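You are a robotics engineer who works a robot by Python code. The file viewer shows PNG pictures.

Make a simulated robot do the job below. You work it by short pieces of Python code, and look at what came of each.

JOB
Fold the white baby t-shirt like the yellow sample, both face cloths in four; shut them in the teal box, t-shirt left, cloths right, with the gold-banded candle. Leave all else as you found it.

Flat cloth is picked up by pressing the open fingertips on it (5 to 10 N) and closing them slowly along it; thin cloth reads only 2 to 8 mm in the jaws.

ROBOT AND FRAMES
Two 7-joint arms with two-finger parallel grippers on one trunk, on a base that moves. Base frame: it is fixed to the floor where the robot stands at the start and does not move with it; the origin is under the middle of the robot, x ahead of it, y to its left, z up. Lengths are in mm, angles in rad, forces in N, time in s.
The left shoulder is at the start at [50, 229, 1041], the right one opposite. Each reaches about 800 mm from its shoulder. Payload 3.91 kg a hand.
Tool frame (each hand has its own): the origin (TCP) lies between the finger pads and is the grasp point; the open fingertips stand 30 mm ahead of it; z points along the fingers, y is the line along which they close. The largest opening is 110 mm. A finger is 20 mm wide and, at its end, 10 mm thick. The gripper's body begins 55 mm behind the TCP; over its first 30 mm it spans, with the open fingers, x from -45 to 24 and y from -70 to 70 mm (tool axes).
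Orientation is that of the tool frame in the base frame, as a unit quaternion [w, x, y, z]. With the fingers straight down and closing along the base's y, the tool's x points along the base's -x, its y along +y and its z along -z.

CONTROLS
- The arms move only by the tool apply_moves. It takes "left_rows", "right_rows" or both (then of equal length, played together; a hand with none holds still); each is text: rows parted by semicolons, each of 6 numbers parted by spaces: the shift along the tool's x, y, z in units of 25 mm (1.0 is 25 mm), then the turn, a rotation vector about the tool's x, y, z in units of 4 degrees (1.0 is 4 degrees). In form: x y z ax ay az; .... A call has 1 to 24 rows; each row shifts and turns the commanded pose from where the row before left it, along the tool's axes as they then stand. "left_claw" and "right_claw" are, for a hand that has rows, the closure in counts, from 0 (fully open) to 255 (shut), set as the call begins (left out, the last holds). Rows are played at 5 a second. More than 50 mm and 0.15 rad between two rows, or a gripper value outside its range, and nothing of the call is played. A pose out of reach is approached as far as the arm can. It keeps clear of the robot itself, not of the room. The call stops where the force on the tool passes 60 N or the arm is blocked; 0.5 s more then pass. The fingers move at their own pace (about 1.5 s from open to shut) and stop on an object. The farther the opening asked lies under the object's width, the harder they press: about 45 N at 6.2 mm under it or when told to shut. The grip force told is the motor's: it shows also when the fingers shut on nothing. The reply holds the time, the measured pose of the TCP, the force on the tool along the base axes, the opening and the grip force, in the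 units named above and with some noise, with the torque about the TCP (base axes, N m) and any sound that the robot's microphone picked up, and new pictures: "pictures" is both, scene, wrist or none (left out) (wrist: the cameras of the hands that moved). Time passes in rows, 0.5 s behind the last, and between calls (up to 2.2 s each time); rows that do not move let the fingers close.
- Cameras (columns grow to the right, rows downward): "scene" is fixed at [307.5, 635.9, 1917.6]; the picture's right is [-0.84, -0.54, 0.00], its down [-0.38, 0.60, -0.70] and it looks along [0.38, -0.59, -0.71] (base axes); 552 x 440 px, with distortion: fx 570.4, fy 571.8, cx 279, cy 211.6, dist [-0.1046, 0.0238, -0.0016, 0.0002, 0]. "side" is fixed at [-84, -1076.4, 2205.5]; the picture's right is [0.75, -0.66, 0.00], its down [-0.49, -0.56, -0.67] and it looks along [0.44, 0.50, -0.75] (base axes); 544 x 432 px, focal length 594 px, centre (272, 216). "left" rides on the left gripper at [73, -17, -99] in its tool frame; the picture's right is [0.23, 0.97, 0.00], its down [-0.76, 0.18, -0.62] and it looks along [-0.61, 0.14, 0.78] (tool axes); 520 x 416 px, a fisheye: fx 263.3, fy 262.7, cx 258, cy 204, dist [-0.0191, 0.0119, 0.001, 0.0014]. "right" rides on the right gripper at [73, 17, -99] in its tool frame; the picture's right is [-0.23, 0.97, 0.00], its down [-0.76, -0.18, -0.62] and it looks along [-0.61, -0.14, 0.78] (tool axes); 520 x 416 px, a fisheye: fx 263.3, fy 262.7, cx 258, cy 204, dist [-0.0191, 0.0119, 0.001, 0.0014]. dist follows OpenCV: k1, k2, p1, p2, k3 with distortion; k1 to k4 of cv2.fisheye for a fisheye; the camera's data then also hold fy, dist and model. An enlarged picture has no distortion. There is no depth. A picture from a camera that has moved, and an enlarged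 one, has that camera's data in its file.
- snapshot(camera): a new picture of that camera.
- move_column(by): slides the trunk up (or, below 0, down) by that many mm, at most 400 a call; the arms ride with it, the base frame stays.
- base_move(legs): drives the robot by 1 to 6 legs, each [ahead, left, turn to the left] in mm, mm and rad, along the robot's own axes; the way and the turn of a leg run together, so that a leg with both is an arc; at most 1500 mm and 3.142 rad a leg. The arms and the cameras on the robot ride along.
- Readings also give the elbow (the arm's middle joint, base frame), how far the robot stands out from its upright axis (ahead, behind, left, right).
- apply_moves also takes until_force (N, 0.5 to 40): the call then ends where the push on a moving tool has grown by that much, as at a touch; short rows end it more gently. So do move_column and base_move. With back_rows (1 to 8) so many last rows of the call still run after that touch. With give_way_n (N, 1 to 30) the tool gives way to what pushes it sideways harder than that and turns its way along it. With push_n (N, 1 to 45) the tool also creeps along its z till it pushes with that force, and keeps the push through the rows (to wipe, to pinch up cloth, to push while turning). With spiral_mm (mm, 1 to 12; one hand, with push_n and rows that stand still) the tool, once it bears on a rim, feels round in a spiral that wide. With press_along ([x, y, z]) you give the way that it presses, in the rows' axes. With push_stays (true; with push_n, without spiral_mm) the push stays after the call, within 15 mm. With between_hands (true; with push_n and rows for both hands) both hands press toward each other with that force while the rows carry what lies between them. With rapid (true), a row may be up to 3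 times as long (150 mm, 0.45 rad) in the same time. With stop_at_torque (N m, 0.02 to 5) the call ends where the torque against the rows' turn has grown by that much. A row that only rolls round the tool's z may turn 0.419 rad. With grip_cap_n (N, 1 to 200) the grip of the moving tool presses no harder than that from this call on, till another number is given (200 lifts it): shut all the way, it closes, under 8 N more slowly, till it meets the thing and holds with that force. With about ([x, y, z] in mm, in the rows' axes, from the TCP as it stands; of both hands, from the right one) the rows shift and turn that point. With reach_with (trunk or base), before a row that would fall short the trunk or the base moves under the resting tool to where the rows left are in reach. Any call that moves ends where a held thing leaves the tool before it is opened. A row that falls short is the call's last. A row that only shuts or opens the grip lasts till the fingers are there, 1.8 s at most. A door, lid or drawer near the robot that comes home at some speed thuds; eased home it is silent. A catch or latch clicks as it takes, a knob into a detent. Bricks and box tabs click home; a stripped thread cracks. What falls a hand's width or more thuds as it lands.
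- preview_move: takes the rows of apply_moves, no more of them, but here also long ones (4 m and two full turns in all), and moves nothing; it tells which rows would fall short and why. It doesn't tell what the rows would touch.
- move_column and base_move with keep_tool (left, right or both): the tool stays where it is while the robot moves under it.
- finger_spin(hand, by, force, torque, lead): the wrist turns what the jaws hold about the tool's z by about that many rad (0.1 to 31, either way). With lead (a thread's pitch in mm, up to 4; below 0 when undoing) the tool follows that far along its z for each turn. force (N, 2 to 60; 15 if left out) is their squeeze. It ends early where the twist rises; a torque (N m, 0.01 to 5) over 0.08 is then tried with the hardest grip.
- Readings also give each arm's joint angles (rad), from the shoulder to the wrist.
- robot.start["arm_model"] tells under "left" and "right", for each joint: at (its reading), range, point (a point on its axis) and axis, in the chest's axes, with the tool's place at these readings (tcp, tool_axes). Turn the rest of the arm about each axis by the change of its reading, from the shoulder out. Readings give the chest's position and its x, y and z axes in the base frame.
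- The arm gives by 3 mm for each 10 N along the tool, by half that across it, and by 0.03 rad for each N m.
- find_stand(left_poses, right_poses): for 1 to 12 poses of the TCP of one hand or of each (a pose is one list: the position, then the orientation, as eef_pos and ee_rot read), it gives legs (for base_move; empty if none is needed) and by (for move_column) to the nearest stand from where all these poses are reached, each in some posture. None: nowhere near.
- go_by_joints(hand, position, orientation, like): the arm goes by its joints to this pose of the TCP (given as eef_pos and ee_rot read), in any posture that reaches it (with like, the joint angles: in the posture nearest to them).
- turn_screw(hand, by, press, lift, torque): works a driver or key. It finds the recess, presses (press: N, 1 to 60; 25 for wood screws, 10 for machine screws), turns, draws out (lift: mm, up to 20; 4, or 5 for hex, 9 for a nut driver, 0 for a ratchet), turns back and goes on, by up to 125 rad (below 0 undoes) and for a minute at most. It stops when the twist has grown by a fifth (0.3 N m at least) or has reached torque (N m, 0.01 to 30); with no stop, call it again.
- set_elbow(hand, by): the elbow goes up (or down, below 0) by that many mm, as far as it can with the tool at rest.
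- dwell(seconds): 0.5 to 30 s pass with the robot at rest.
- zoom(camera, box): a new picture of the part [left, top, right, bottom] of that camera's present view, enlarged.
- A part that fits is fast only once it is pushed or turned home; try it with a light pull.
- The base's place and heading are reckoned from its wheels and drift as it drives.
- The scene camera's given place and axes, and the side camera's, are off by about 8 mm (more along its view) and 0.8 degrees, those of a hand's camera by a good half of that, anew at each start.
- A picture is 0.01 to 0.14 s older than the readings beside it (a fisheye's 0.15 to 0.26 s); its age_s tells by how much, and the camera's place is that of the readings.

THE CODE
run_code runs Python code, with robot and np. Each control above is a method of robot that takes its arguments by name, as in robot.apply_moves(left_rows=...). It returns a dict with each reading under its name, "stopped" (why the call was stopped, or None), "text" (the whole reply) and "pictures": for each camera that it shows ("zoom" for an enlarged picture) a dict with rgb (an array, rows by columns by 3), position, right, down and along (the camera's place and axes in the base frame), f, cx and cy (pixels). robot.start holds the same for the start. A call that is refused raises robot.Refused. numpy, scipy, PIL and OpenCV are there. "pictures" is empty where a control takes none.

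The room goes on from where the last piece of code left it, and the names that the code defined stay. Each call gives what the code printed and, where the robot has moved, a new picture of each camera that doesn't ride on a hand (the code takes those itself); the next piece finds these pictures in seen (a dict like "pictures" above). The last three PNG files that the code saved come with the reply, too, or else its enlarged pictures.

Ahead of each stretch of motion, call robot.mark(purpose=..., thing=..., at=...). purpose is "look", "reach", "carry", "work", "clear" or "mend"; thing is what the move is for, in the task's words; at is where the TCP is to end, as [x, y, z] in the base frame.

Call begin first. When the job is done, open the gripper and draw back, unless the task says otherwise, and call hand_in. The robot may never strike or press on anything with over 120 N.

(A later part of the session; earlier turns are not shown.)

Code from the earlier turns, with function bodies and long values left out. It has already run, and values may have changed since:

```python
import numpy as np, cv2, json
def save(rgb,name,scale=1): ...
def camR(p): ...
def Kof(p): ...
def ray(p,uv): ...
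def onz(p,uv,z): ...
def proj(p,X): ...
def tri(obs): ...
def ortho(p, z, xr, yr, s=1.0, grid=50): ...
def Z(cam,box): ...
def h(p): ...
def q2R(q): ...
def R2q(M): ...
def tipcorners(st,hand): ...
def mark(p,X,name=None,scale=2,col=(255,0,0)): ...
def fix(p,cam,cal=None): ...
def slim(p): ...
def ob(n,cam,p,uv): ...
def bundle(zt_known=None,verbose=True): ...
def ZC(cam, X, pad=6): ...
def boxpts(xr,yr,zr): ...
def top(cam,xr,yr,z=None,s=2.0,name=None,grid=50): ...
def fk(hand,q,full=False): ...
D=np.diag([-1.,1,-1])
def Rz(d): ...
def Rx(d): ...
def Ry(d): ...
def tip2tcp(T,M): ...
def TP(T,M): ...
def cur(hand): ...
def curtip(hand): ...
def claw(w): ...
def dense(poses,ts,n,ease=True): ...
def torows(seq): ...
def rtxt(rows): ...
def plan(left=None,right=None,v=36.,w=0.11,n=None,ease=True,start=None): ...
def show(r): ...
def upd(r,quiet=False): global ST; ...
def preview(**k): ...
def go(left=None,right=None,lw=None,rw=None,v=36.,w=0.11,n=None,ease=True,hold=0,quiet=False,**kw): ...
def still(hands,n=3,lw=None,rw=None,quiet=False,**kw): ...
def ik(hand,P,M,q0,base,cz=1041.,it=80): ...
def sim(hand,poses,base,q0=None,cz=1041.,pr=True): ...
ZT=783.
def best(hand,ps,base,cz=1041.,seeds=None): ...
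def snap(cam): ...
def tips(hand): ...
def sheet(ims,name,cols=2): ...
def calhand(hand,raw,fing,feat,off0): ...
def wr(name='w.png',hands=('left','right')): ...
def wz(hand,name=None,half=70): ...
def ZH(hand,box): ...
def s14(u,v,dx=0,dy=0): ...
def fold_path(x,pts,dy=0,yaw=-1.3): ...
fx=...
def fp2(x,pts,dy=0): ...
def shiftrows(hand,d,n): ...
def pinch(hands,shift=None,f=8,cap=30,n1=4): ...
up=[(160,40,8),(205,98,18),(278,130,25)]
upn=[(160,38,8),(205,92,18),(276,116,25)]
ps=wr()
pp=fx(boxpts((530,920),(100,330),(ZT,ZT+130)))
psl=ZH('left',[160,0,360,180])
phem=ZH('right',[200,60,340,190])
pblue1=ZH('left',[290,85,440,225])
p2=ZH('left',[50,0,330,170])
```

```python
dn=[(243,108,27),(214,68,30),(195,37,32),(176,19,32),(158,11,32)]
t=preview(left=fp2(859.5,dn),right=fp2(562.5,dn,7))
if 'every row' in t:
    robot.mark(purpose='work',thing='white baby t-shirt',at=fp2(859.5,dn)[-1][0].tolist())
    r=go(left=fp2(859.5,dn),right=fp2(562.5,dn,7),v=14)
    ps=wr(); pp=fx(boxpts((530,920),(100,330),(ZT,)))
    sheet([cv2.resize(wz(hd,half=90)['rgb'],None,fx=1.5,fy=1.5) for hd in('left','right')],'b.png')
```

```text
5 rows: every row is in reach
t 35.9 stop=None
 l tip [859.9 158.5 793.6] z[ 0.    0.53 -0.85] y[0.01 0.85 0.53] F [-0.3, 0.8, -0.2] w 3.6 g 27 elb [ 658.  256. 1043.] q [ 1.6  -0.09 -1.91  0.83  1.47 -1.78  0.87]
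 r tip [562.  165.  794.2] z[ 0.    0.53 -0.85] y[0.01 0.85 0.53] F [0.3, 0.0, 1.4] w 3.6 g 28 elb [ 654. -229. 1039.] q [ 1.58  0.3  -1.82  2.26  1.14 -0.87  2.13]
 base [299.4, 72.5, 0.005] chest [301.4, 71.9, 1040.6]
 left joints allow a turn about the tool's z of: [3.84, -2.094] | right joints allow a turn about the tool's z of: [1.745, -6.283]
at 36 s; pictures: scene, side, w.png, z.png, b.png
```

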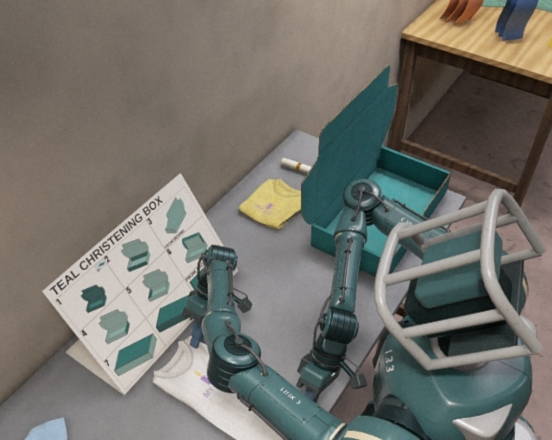

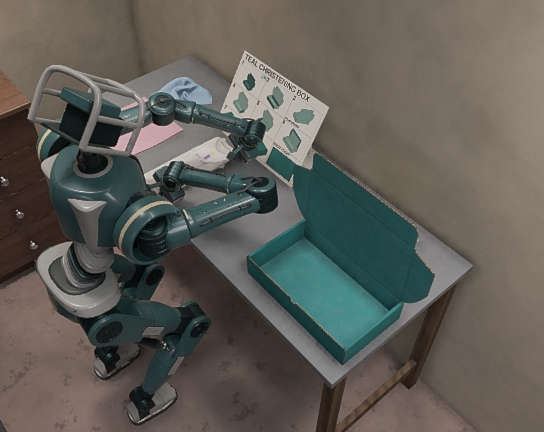

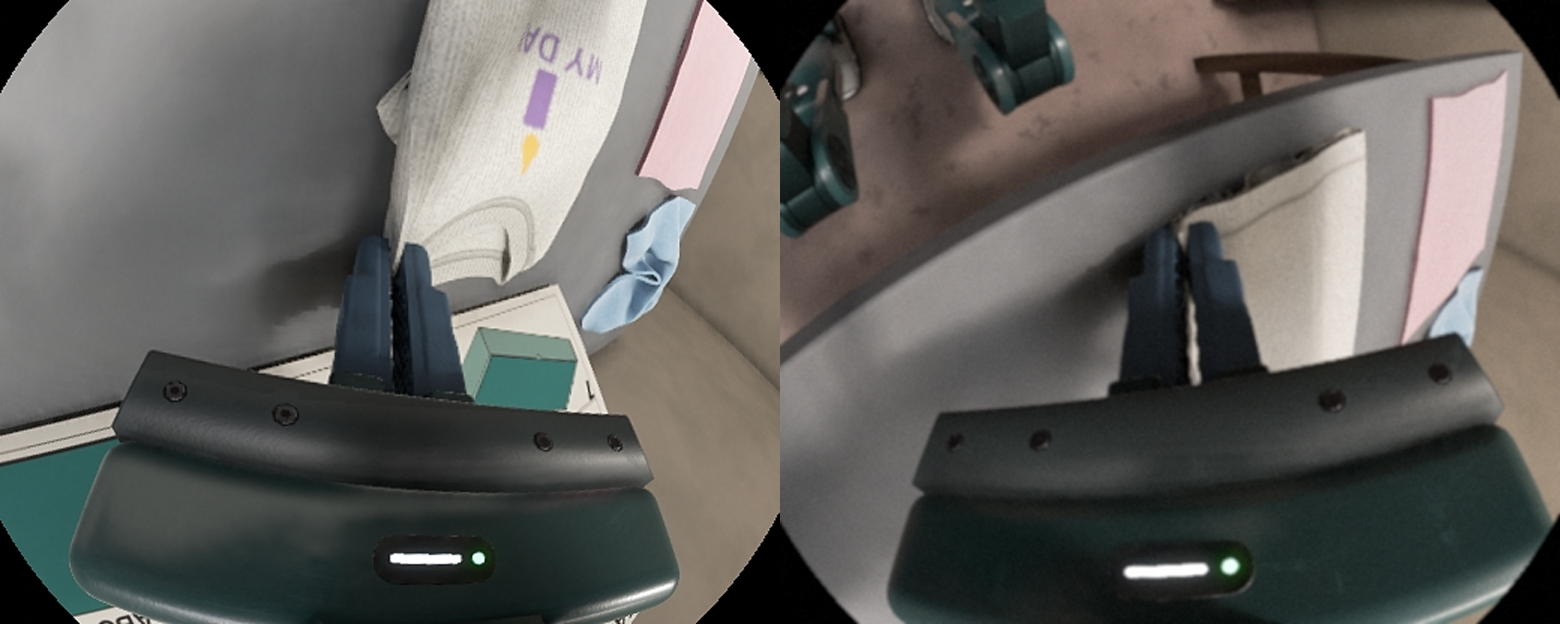

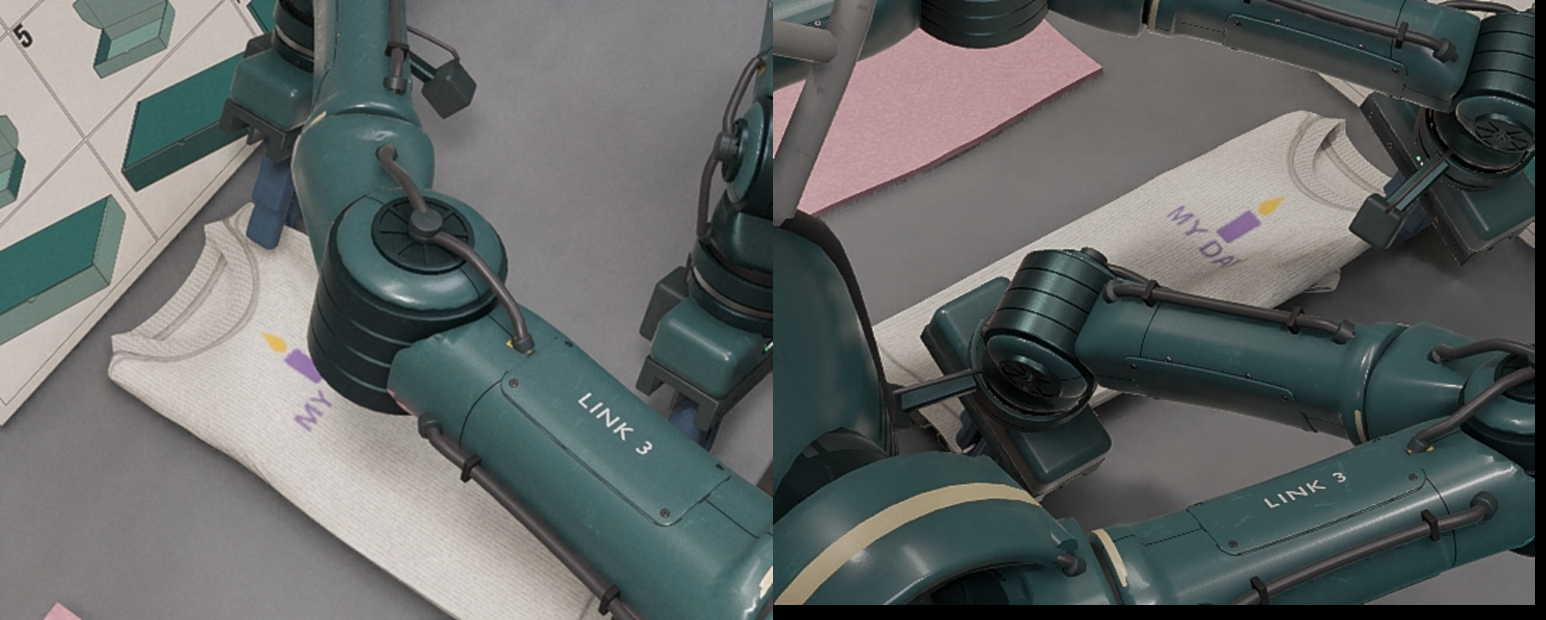

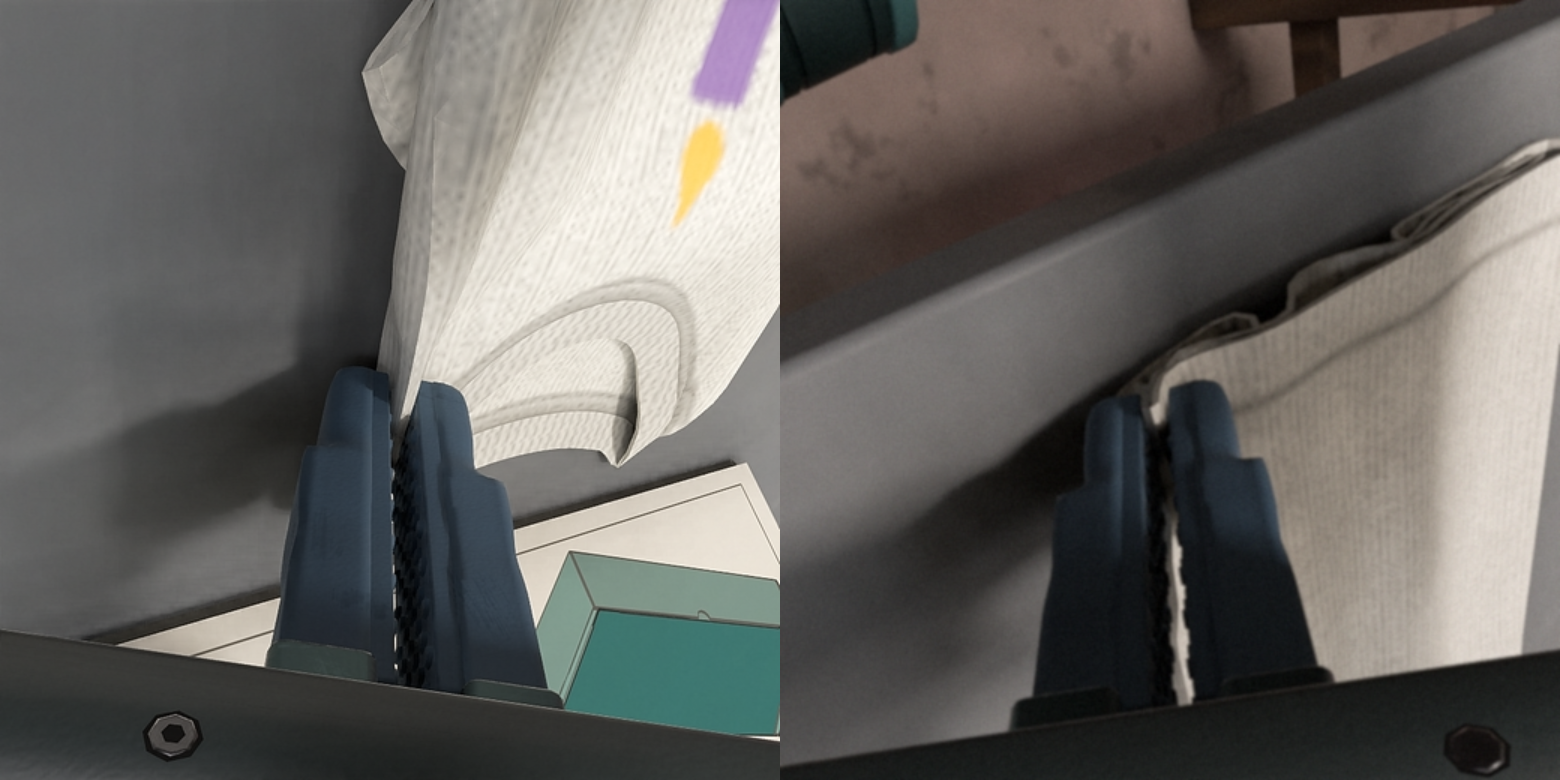

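```python
XR,YR=(520,940),(80,340)
sheet([ortho(p,ZT+7,XR,YR,1.5) for p in(ps['left'],ps['right'],pp[0],pp[1])],'a.png',cols=4)
pz=ZC('side',boxpts((740,880),(120,200),(ZT,)),0); pl2=ZH('left',[200,0,360,170])
sheet([cv2.resize(p['rgb'],None,fx=1.4,fy=1.4,interpolation=cv2.INTER_CUBIC) for p in(pz,pl2)],'b.png')
```

```text
at 36 s; pictures: a.png, b.png
```

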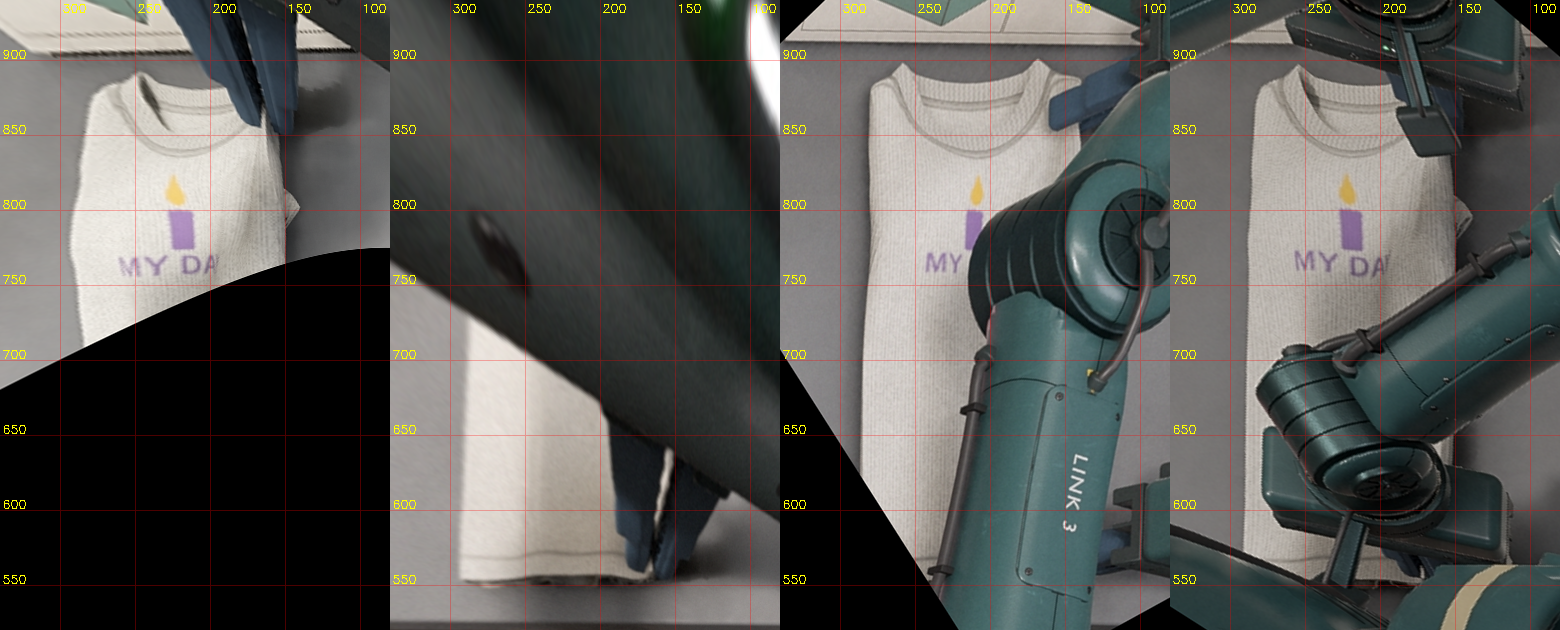

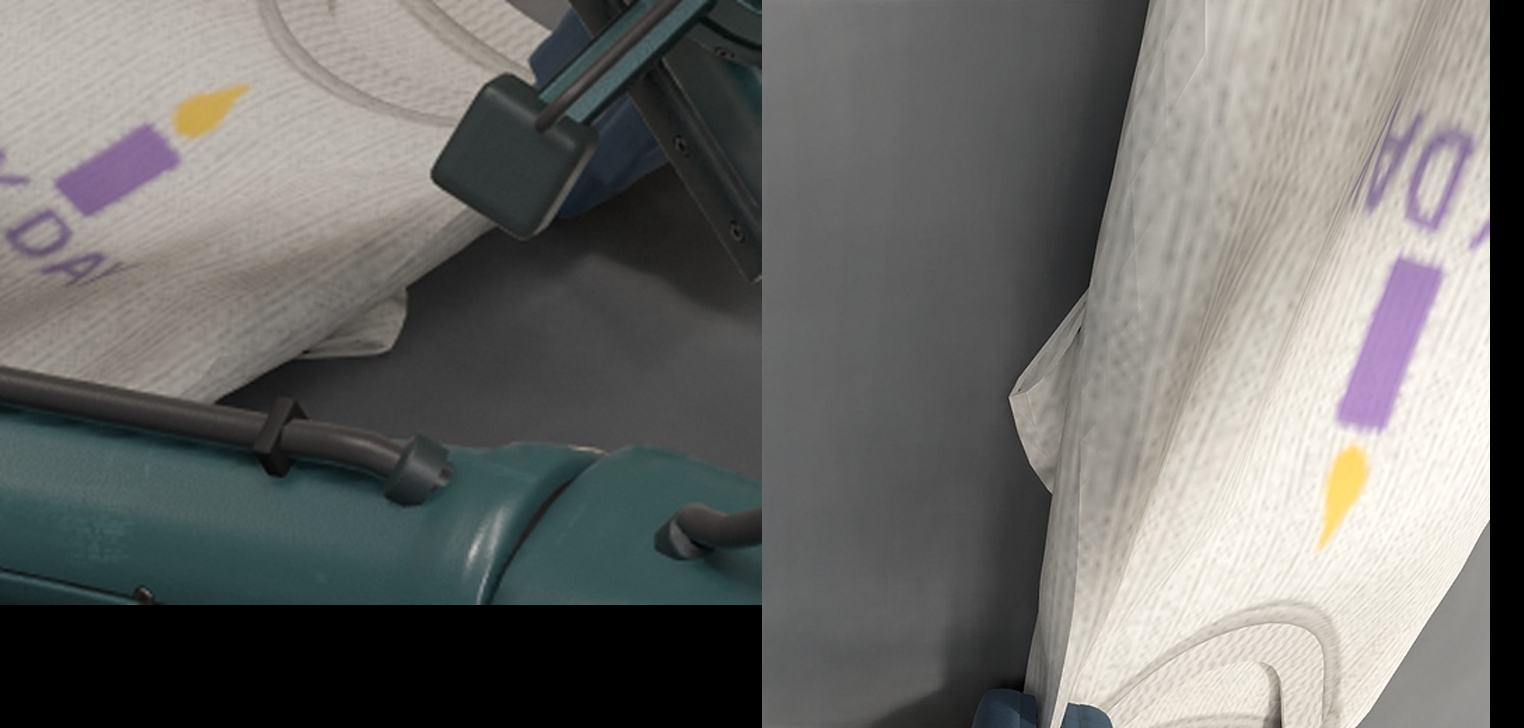

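```python
def Mside(hand,pitch=0,lean=10,yaw=0):
    # jaws close along x, camera outward; pitch>0: fingers point ahead; lean: hand leans outward
    s=1 if hand=='left' else -1
    return Rz(yaw)@Ry(-pitch)@Rx(-s*lean)@Rz(-s*90)@D
print(Mside('left',30),Mside('right',30))
rel=[(156,14,32),(150,22,32),(139,38,28)]
Lw=[TP([830,190,ZT+75],Rz(-30)@D),TP([740,268,ZT+75],Rz(-80)@Rx(0)@D),TP([716,270,ZT+50],Mside('left'))]
Rw=[TP([580,135,ZT+70],Rz(25)@Rx(12)@D),TP([660,135,ZT+70],Rx(10)@Rz(75)@D),TP([715,158,ZT+50],Mside('right'))]
t=preview(left=fp2(859.5,rel)+Lw+[TP([715,268,ZT+3],Mside('left'))],right=fp2(562.5,rel,7)+Rw+[TP([715,161,ZT+3],Mside('right'))])
B=(300,72,0)
ql=sim('left',Lw+[TP([715,268,ZT+3],Mside('left')),TP([715,268,ZT+180],Mside('left',20)),TP([715,60,ZT+270],Mside('left',35))],B)
qr=sim('right',Rw+[TP([715,161,ZT+3],Mside('right')),TP([715,161,ZT+180],Mside('right',20)),TP([715,-47,ZT+270],Mside('right',35))],B)
B=(300,-300,0)
sim('left',[TP([762,-312,ZT+170],Mside('left',35)),TP([680,-312,ZT+80],Mside('left',22)),TP([620,-312,ZT+15],Mside('left',10))],B,ql)
sim('right',[TP([762,-419,ZT+170],Mside('right',35)),TP([680,-419,ZT+80],Mside('right',22)),TP([620,-419,ZT+15],Mside('right',10))],B,qr);
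```

```text
[[ 8.68240888e-02  8.66025404e-01  4.92403877e-01]
 [ 9.84807753e-01  2.18671248e-16 -1.73648178e-01]
 [-1.50383733e-01  5.00000000e-01 -8.52868532e-01]] [[ 8.68240888e-02 -8.66025404e-01  4.92403877e-01]
 [-9.84807753e-01  2.18671248e-16  1.73648178e-01]
 [-1.50383733e-01 -5.00000000e-01 -8.52868532e-01]]
20 rows: every row is in reach
l [830. 190. 858.] err 0/0 0.00 margin 0.43(j5) elb [ 636.  419. 1073.] wr [ 830.  190. 1078.] [ 1.69  0.45 -1.63  1.39  1.67 -1.58  0.41]
l [740. 268. 858.] err 0/0 0.00 margin 0.41(j5) elb [ 572.  517. 1067.] wr [ 740.  268. 1078.] [ 1.69  0.83 -1.61  1.88  1.67 -1.6  -0.35]
l [716. 270. 833.] err 0/0 0.00 margin 0.52(j3) elb [ 537.  549. 1046.] wr [ 716.  308. 1050.] [ 1.6   0.99 -1.58  1.99  1.69 -1.43 -0.58]
l [715. 268. 786.] err 0/0 0.00 margin 0.53(j3) elb [ 538.  548. 1029.] wr [ 715.  306. 1003.] [ 1.52  0.98 -1.63  1.99  1.6  -1.34 -0.58]
l [715. 268. 963.] err 0/0 0.00 margin 0.33(j3) elb [ 508.  564. 1088.] wr [ 641.  306. 1167.] [ 1.84  1.07 -1.41  2.18  1.67 -1.51 -0.46]
l [ 715.   60. 1053.] err 0/0 0.00 margin 0.44(j5) elb [ 609.  395. 1184.] wr [ 591.   98. 1231.] [ 2.06  0.37 -1.39  1.98  1.52 -1.56  0.03]
r [580. 135. 853.] err 0/0 0.00 margin 0.48(j3) elb [ 648. -199. 1119.] wr [ 599.   94. 1068.] [ 1.84  0.2  -1.7   2.04  1.82 -1.18  1.35]
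r [660. 135. 853.] err 0/0 0.00 margin 0.61(j1) elb [ 651. -202. 1101.] wr [ 660.   97. 1070.] [ 1.77  0.21 -1.68  1.84  1.74 -1.28  0.3 ]
r [715. 158. 833.] err 0/0 0.00 margin 0.52(j1) elb [ 658. -174. 1079.] wr [ 715.  120. 1050.] [ 1.7   0.12 -1.69  1.58  1.72 -1.29 -0.13]
r [715. 161. 786.] err 0/0 0.00 margin 0.50(j1) elb [ 660. -168. 1055.] wr [ 715.  123. 1003.] [ 1.63  0.1  -1.76  1.56  1.65 -1.22 -0.12]
r [715. 161. 963.] err 0/0 0.00 margin 0.53(j1) elb [ 633. -178. 1168.] wr [ 641.  123. 1166.] [ 2.    0.13 -1.59  1.75  1.64 -1.38  0.04]
r [ 715.  -47. 1053.] err 0/0 0.00 margin 0.32(j3) elb [ 534. -374. 1167.] wr [ 591.  -85. 1230.] [ 2.16  0.84 -1.49  2.19  1.64 -1.46 -0.21]
l [ 762. -312.  953.] err 0/0 0.00 margin 0.51(j3) elb [ 631.   27. 1130.] wr [ 638. -274. 1131.] [ 1.88  0.38 -1.58  2.    1.26 -1.41  0.05]
l [ 680. -312.  863.] err 0/0 0.00 margin 0.35(j3) elb [ 642.   23. 1089.] wr [ 599. -274. 1064.] [ 1.74  0.37 -1.64  2.16  1.28 -1.39  0.23]
l [ 620. -312.  798.] err 0/0 0.00 margin 0.30(j3) elb [ 648.   17. 1047.] wr [ 582. -274. 1011.] [ 1.6   0.35 -1.71  2.21  1.3  -1.34  0.31]
r [ 762. -419.  953.] err 0/0 0.00 margin 0.30(j3) elb [ 557. -747. 1121.] wr [ 638. -457. 1130.] [ 1.95  0.84 -1.66  2.21  1.32 -1.29 -0.18]
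r [ 680. -419.  863.] err 0/0 0.00 margin 0.12(j3) elb [ 558. -754. 1092.] wr [ 599. -457. 1064.] [ 1.83  0.87 -1.74  2.39  1.32 -1.28 -0.03]
r [ 620. -419.  798.] err 0/0 0.00 margin 0.06(j3) elb [ 564. -753. 1063.] wr [ 582. -457. 1011.] [ 1.7   0.87 -1.83  2.45  1.31 -1.23  0.04]
at 36 s; pictures: scene, side
```

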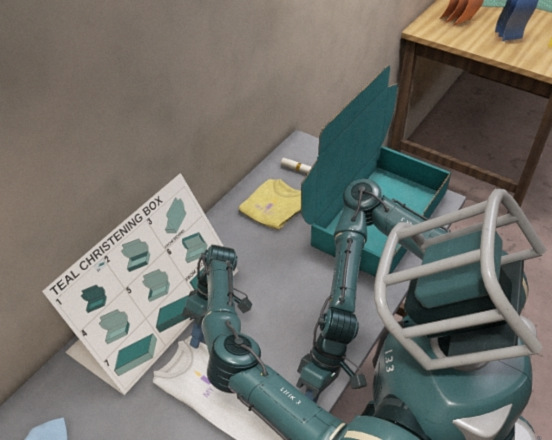

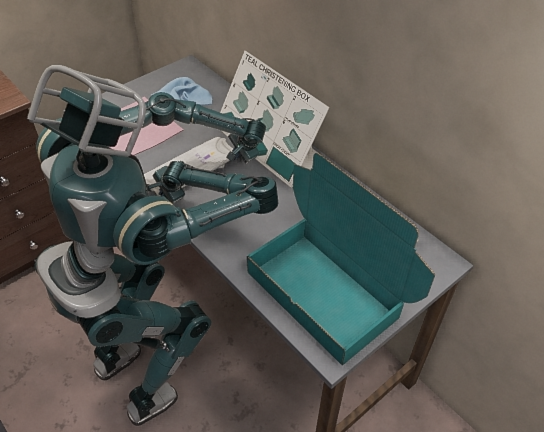

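```python
robot.mark(purpose='clear',thing='white baby t-shirt',at=fp2(859.5,rel)[-1][0].tolist())
r=go(left=fp2(859.5,rel),right=fp2(562.5,rel,7),lw=16,rw=16,n=4,quiet=True)
robot.mark(purpose='reach',thing='white baby t-shirt',at=Lw[-1][0].tolist())
r=go(left=Lw,right=Rw,lw=48,rw=48,w=0.125)
ps=wr(); pp=fx(boxpts((530,920),(100,330),(ZT,)))
sheet([ortho(p,ZT+7,XR,YR,1.5) for p in(ps['left'],ps['right'],pp[0],pp[1])],'a.png',cols=4)
```

```text
t 41.1 stop=None
 l tip [716.5 270.4 831.9] z[ 0.01 -0.17 -0.98] y[ 1.   -0.    0.01] F [-0.1, 0.1, 0.1] w 47.6 g 0 elb [ 536.  550. 1045.] q [ 1.59  1.   -1.57  2.    1.68 -1.43 -0.58]
 r tip [715.2 158.3 833.1] z[-0.    0.17 -0.99] y[-1.  0.  0.] F [-0.2, 0.1, 0.4] w 47.6 g 0 elb [ 660. -175. 1073.] q [ 1.68  0.12 -1.68  1.61  1.7  -1.31 -0.09]
 base [299.4, 72.4, 0.005] chest [301.5, 71.9, 1041.7]
 left joints allow a turn about the tool's z of: [2.443, -3.491] | right joints allow a turn about the tool's z of: [3.142, -2.793]
at 41 s; pictures: scene, side, w.png, z.png, a.png
```

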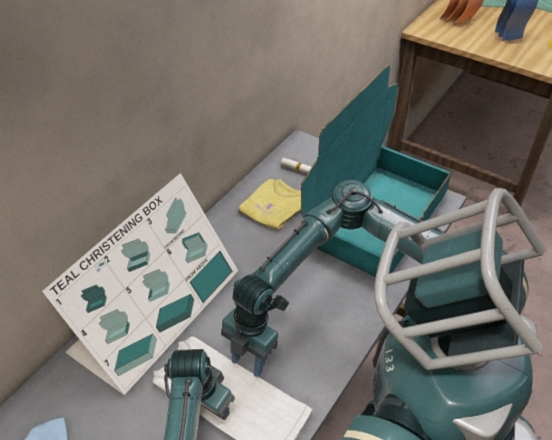

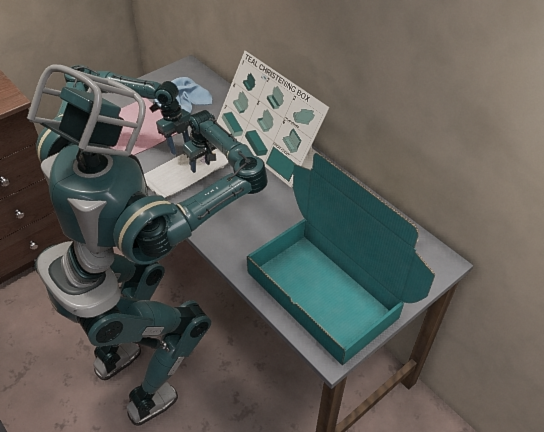

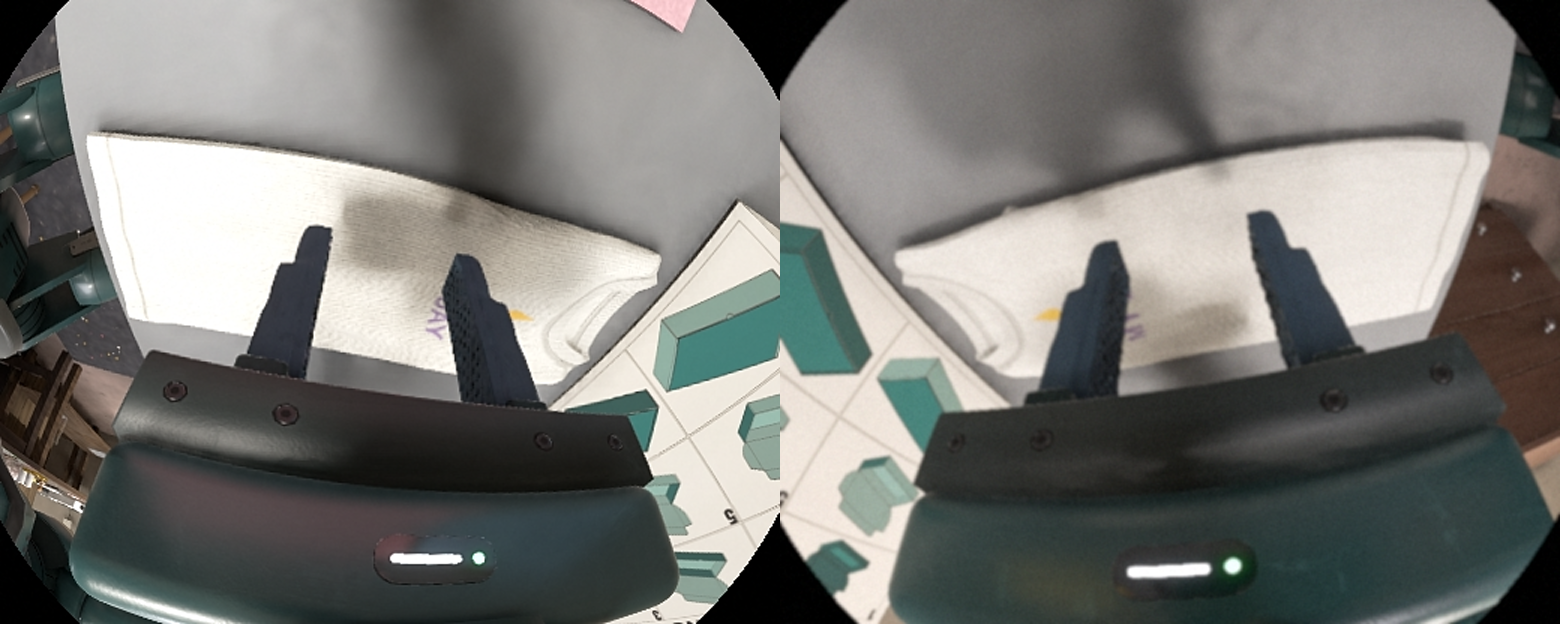

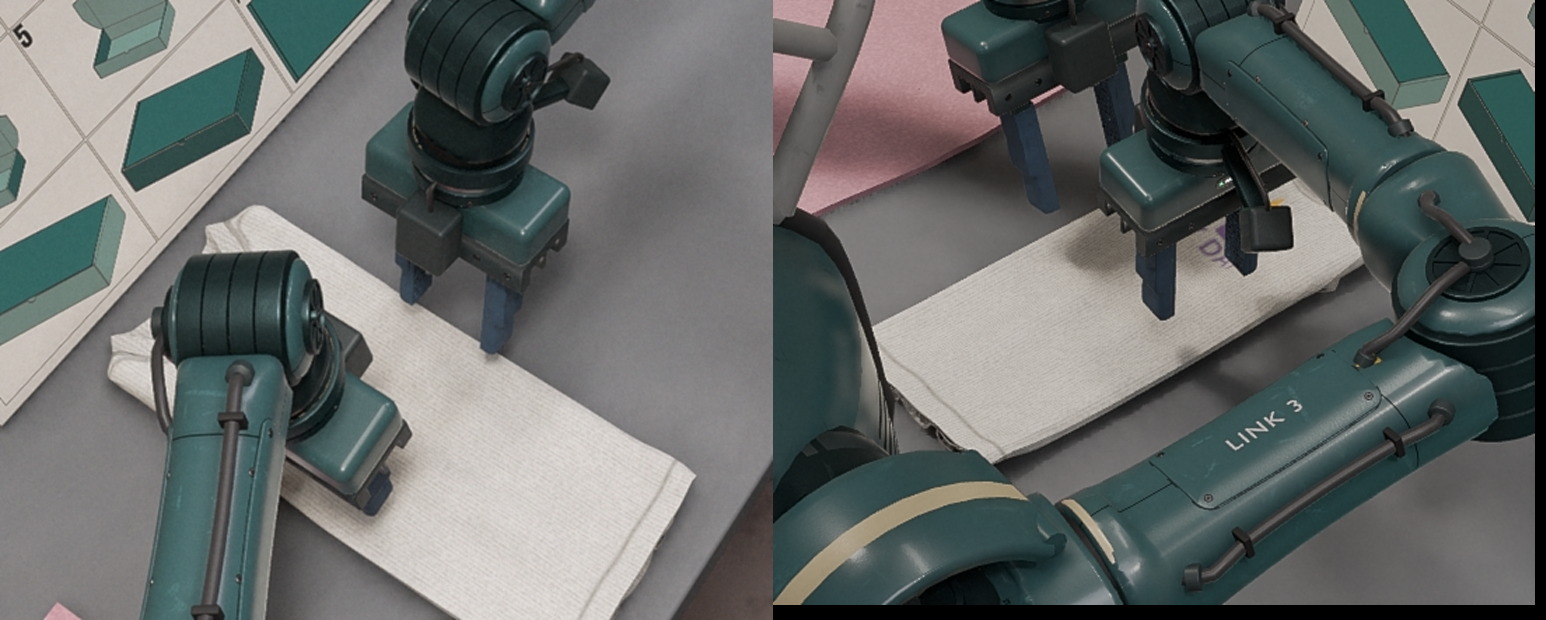

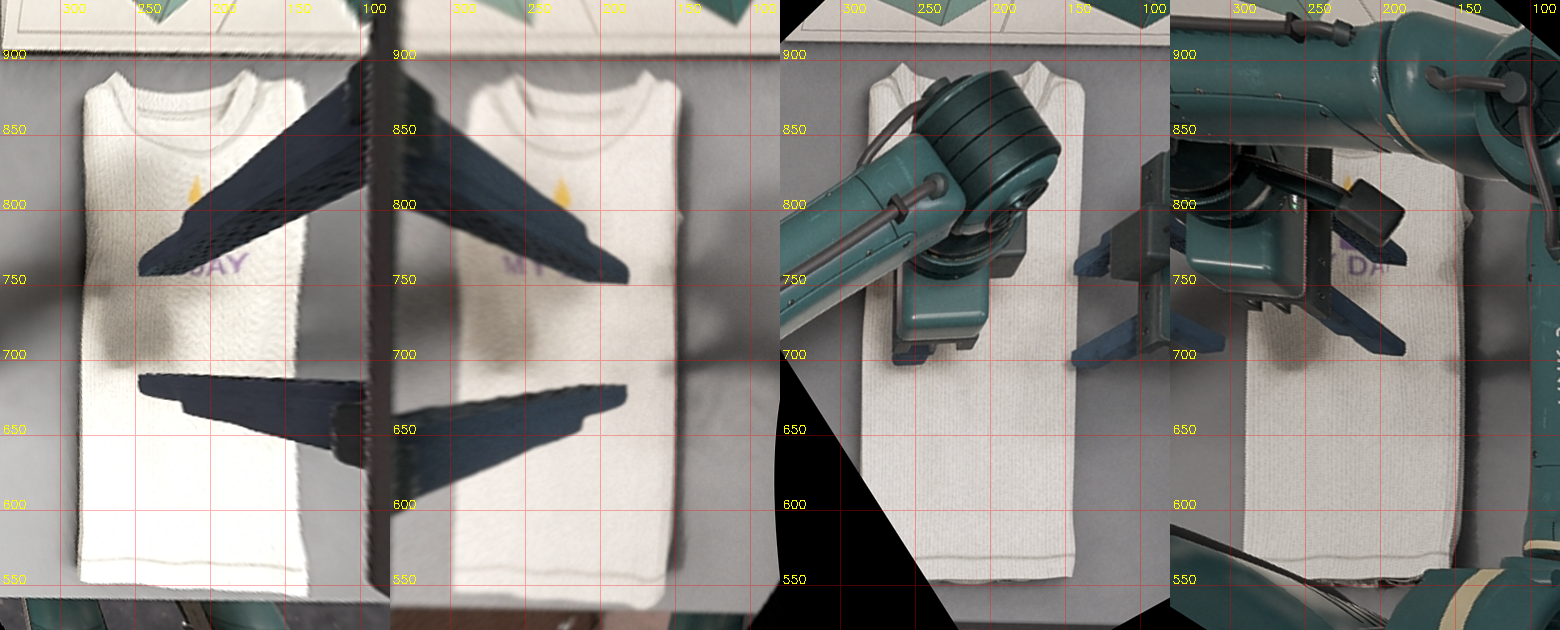

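```python
robot.mark(purpose='reach',thing='white baby t-shirt',at=[716,272,ZT+33])
r=go(left=[TP([716.5,270,ZT+13],Mside('left'))],right=[TP([715.5,162,ZT+13],Mside('right'))],v=20,quiet=True)
robot.mark(purpose='work',thing='white baby t-shirt',at=[716,272,ZT+33])
r=pinch(['left','right'],None,f=9)
ps=wr(); sheet([cv2.resize(wz(hd)['rgb'],None,fx=1.5,fy=1.5) for hd in('left','right')],'z.png')
```

```text
touch [([716.5, 267.9, 786.0], [-0.9, 2.1, 9.0]), ([715.6, 162.7, 788.5], [0.0, -1.4, 6.9])]
t 46.2 stop=None
 l tip [715.8 267.3 786.1] z[ 0.   -0.18 -0.98] y[1. 0. 0.] F [-1.8, -0.3, 10.1] w 6.4 g 31 elb [ 539.  548. 1026.] q [ 1.5   0.98 -1.61  1.98  1.59 -1.35 -0.58]
 r tip [715.2 164.3 788.1] z[-0.    0.18 -0.98] y[-1. -0.  0.] F [-1.2, 0.5, 9.5] w 6.0 g 28 elb [ 662. -168. 1050.] q [ 1.61  0.1  -1.74  1.58  1.64 -1.22 -0.1 ]
 base [299.4, 72.5, 0.005] chest [300.4, 71.5, 1040.0]
 left joints allow a turn about the tool's z of: [2.269, -3.491] | right joints allow a turn about the tool's z of: [3.142, -2.793]
at 46 s; pictures: scene, side, w.png, z.png
```

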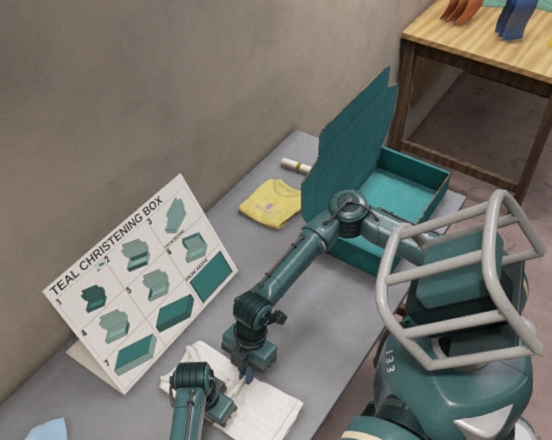

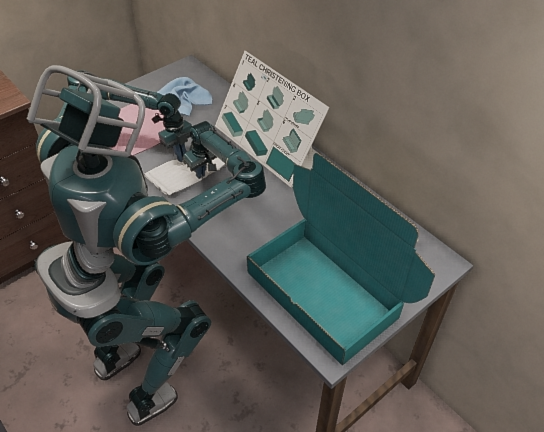

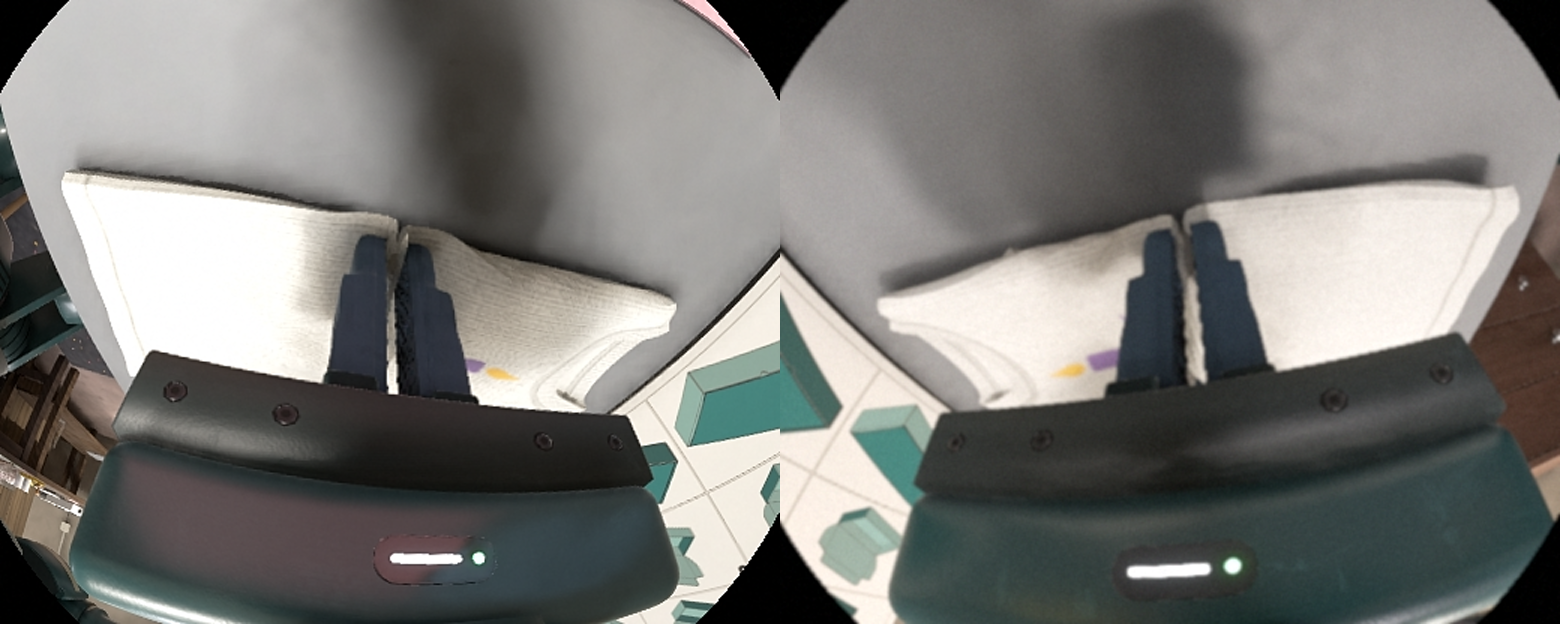

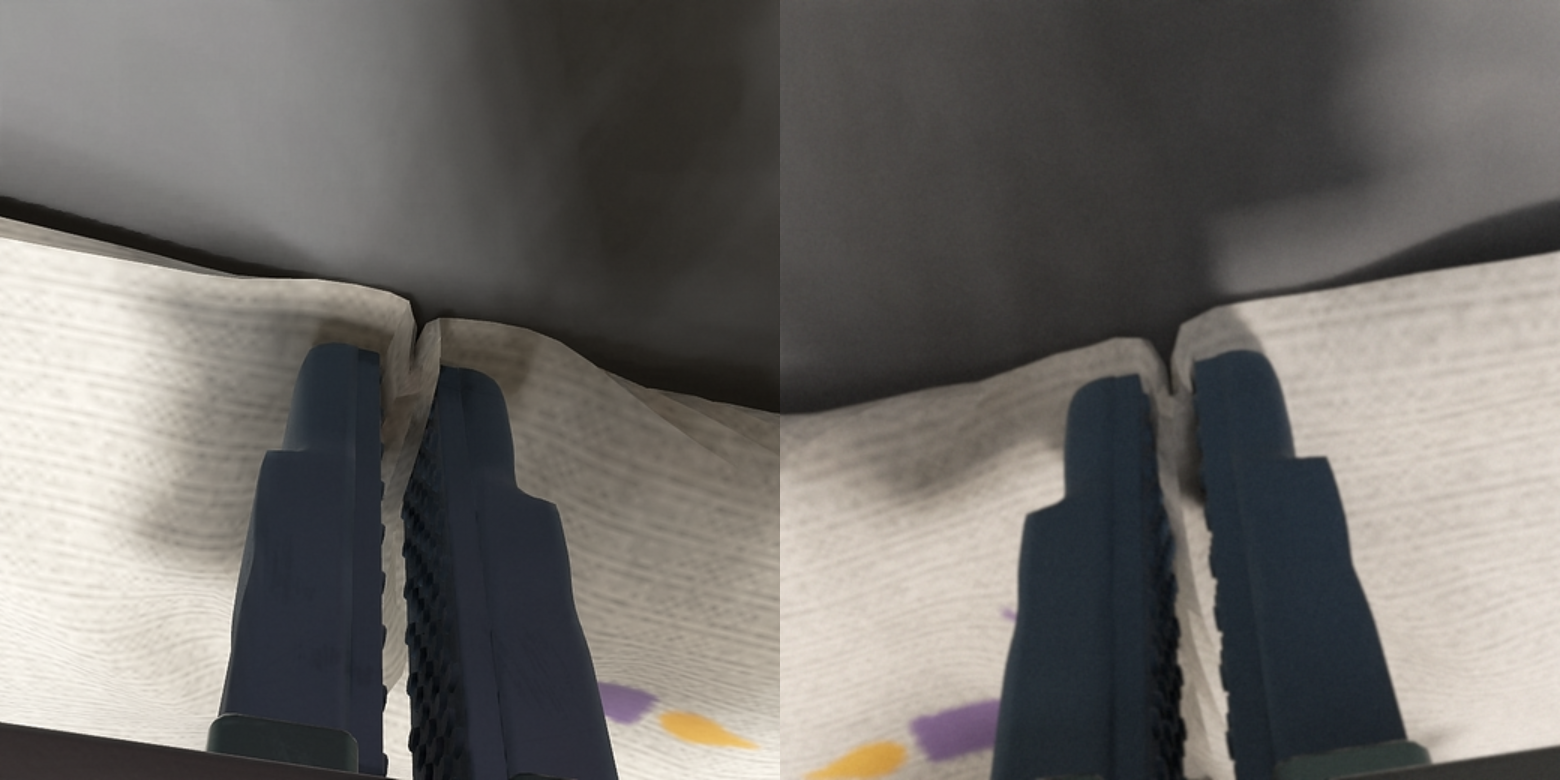

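```python
def pair(x,yc,z,pitch,half=52,lean=10,yaw=0):
    o=Rz(yaw)@np.array([0,half,0.])
    return TP(np.array([x,yc,ZT+z])+o,Mside('left',pitch,lean,yaw)),TP(np.array([x,yc,ZT+z])-o,Mside('right',pitch,lean,yaw))
def pairs_(L): 
    a=[pair(*p) for p in L]; return dict(left=[x[0] for x in a],right=[x[1] for x in a])
W=pairs_([(716,216,80,3),(718,212,175,14),(725,150,240,24),(732,50,265,28)])
t=preview(**W)
if 'every row' in t:
    robot.mark(purpose='carry',thing='white baby t-shirt',at=W['left'][-1][0].tolist())
    r=go(**W,v=22)
    ps=wr(); pp=fx(boxpts((660,790),(-50,150),(ZT+80,ZT+270)))
```

```text
11 rows: every row is in reach
t 50.1 stop=None
 l tip [ 733.3  101.7 1043.1] z[ 0.46 -0.17 -0.87] y[0.88 0.   0.47] F [0.0, 0.0, -0.2] w 5.6 g 28 elb [ 607.  429. 1161.] q [ 2.    0.49 -1.37  1.94  1.6  -1.58 -0.12]
 r tip [ 731.6   -1.3 1044.3] z[ 0.46  0.17 -0.87] y[-0.88 -0.01 -0.47] F [-0.3, 0.3, -0.1] w 5.6 g 27 elb [ 575. -328. 1172.] q [ 2.09  0.65 -1.47  2.04  1.68 -1.5  -0.18]
 base [299.4, 72.5, 0.005] chest [301.5, 72.1, 1040.8]
 left joints allow a turn about the tool's z of: [2.793, -3.142] | right joints allow a turn about the tool's z of: [3.142, -2.793]
at 51 s; pictures: scene, side, w.png, z.png
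```

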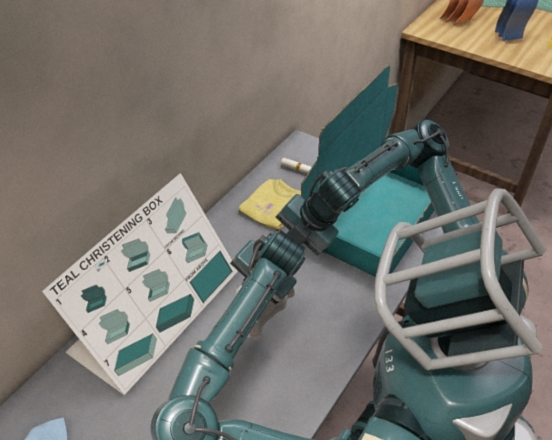

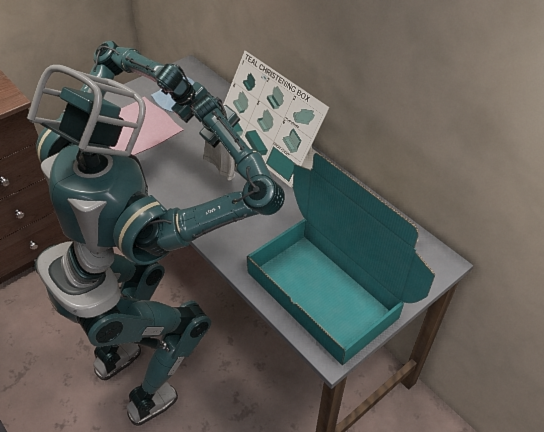

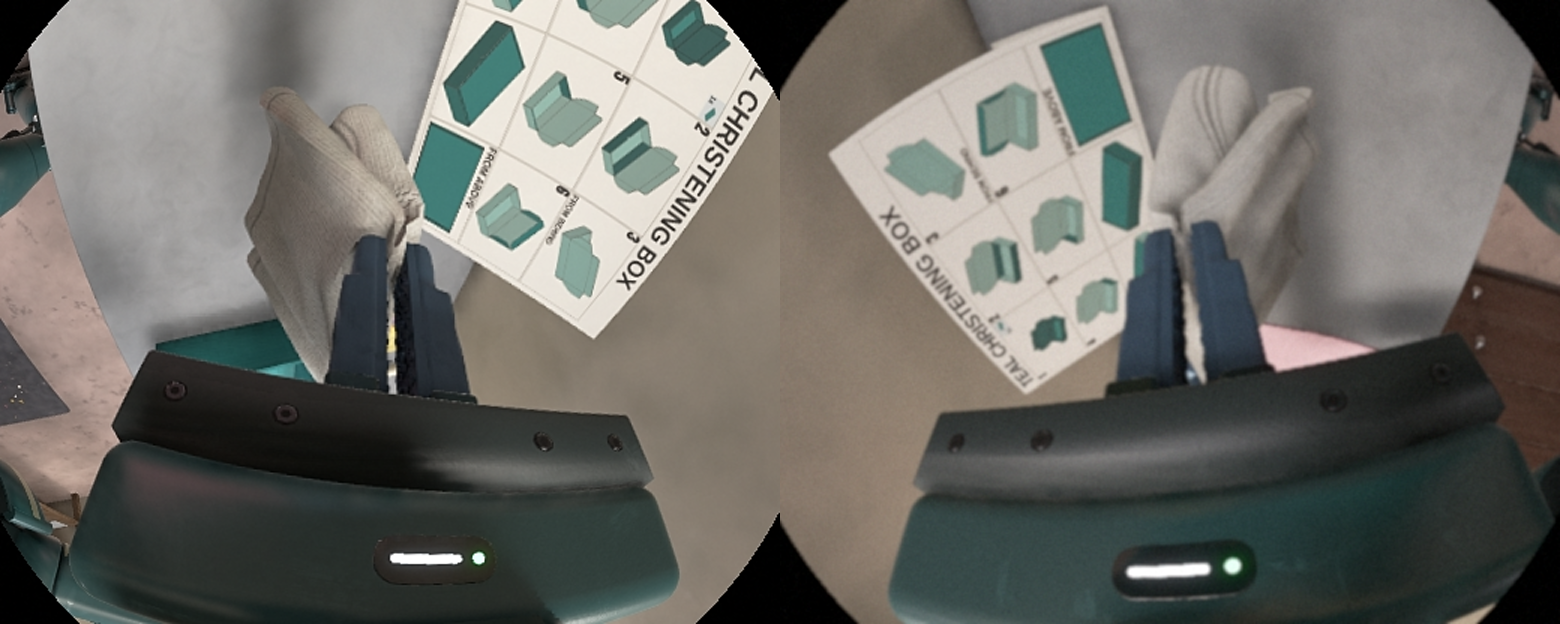

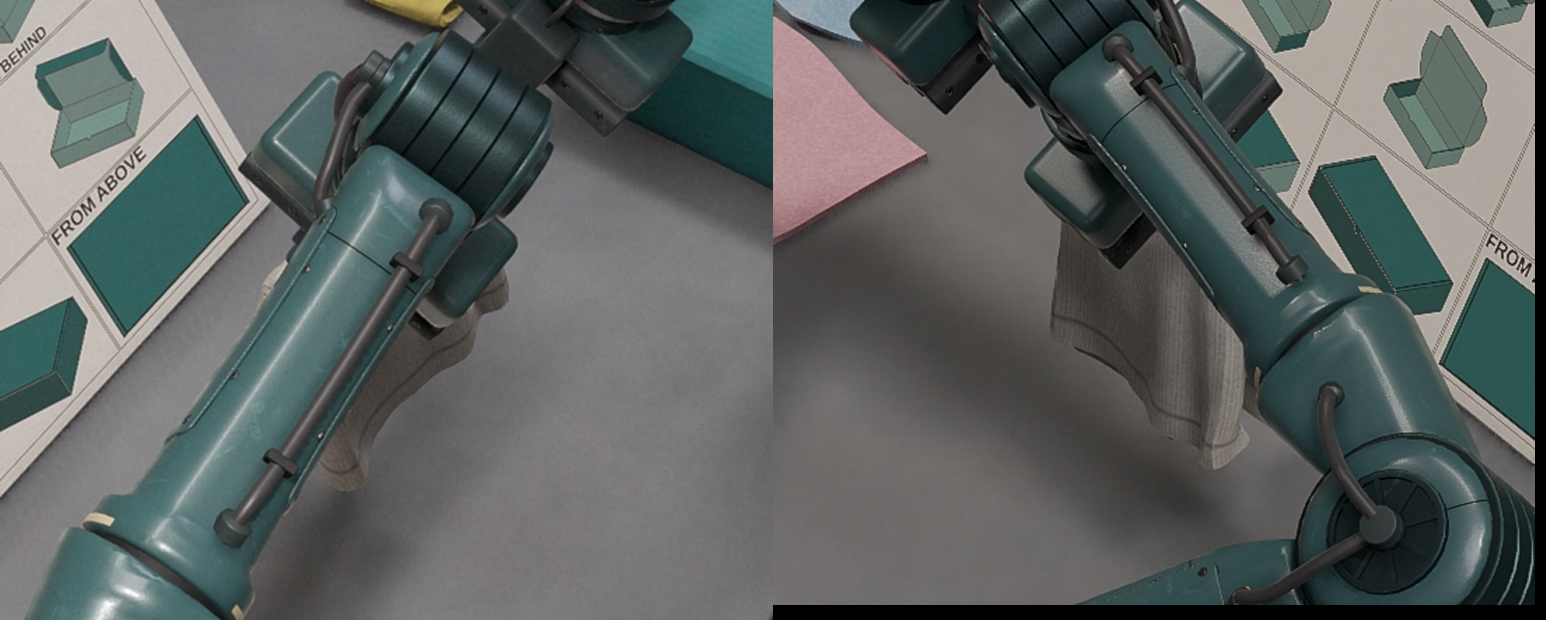

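```python
pa=ZH('left',[140,35,320,215]); pb=ZH('right',[215,25,395,205])
pc=ZC('side',boxpts((680,760),(-30,130),(ZT+90,ZT+200)),0)
def up14(p): return cv2.resize(p['rgb'],None,fx=1.4,fy=1.4,interpolation=cv2.INTER_CUBIC)
sheet([up14(pa),up14(pb)],'a.png'); save(pc['rgb'],'b.png',1.6)
print(tri([(ps['left'],(265/1.5,92/1.5)),(pp[0],s14(352,490))]), tri([(ps['right'],((1310-780)/1.5,90/1.5)),(pp[1],s14(1212,468,773))]))
```

```text
(array([717.80105579, 108.42788105, 872.95550136]), [0.7, 0.7]) (array([704.83801513, -12.1433945 , 901.8193669 ]), [1.0, 1.0])
at 51 s; pictures: a.png, b.png
```

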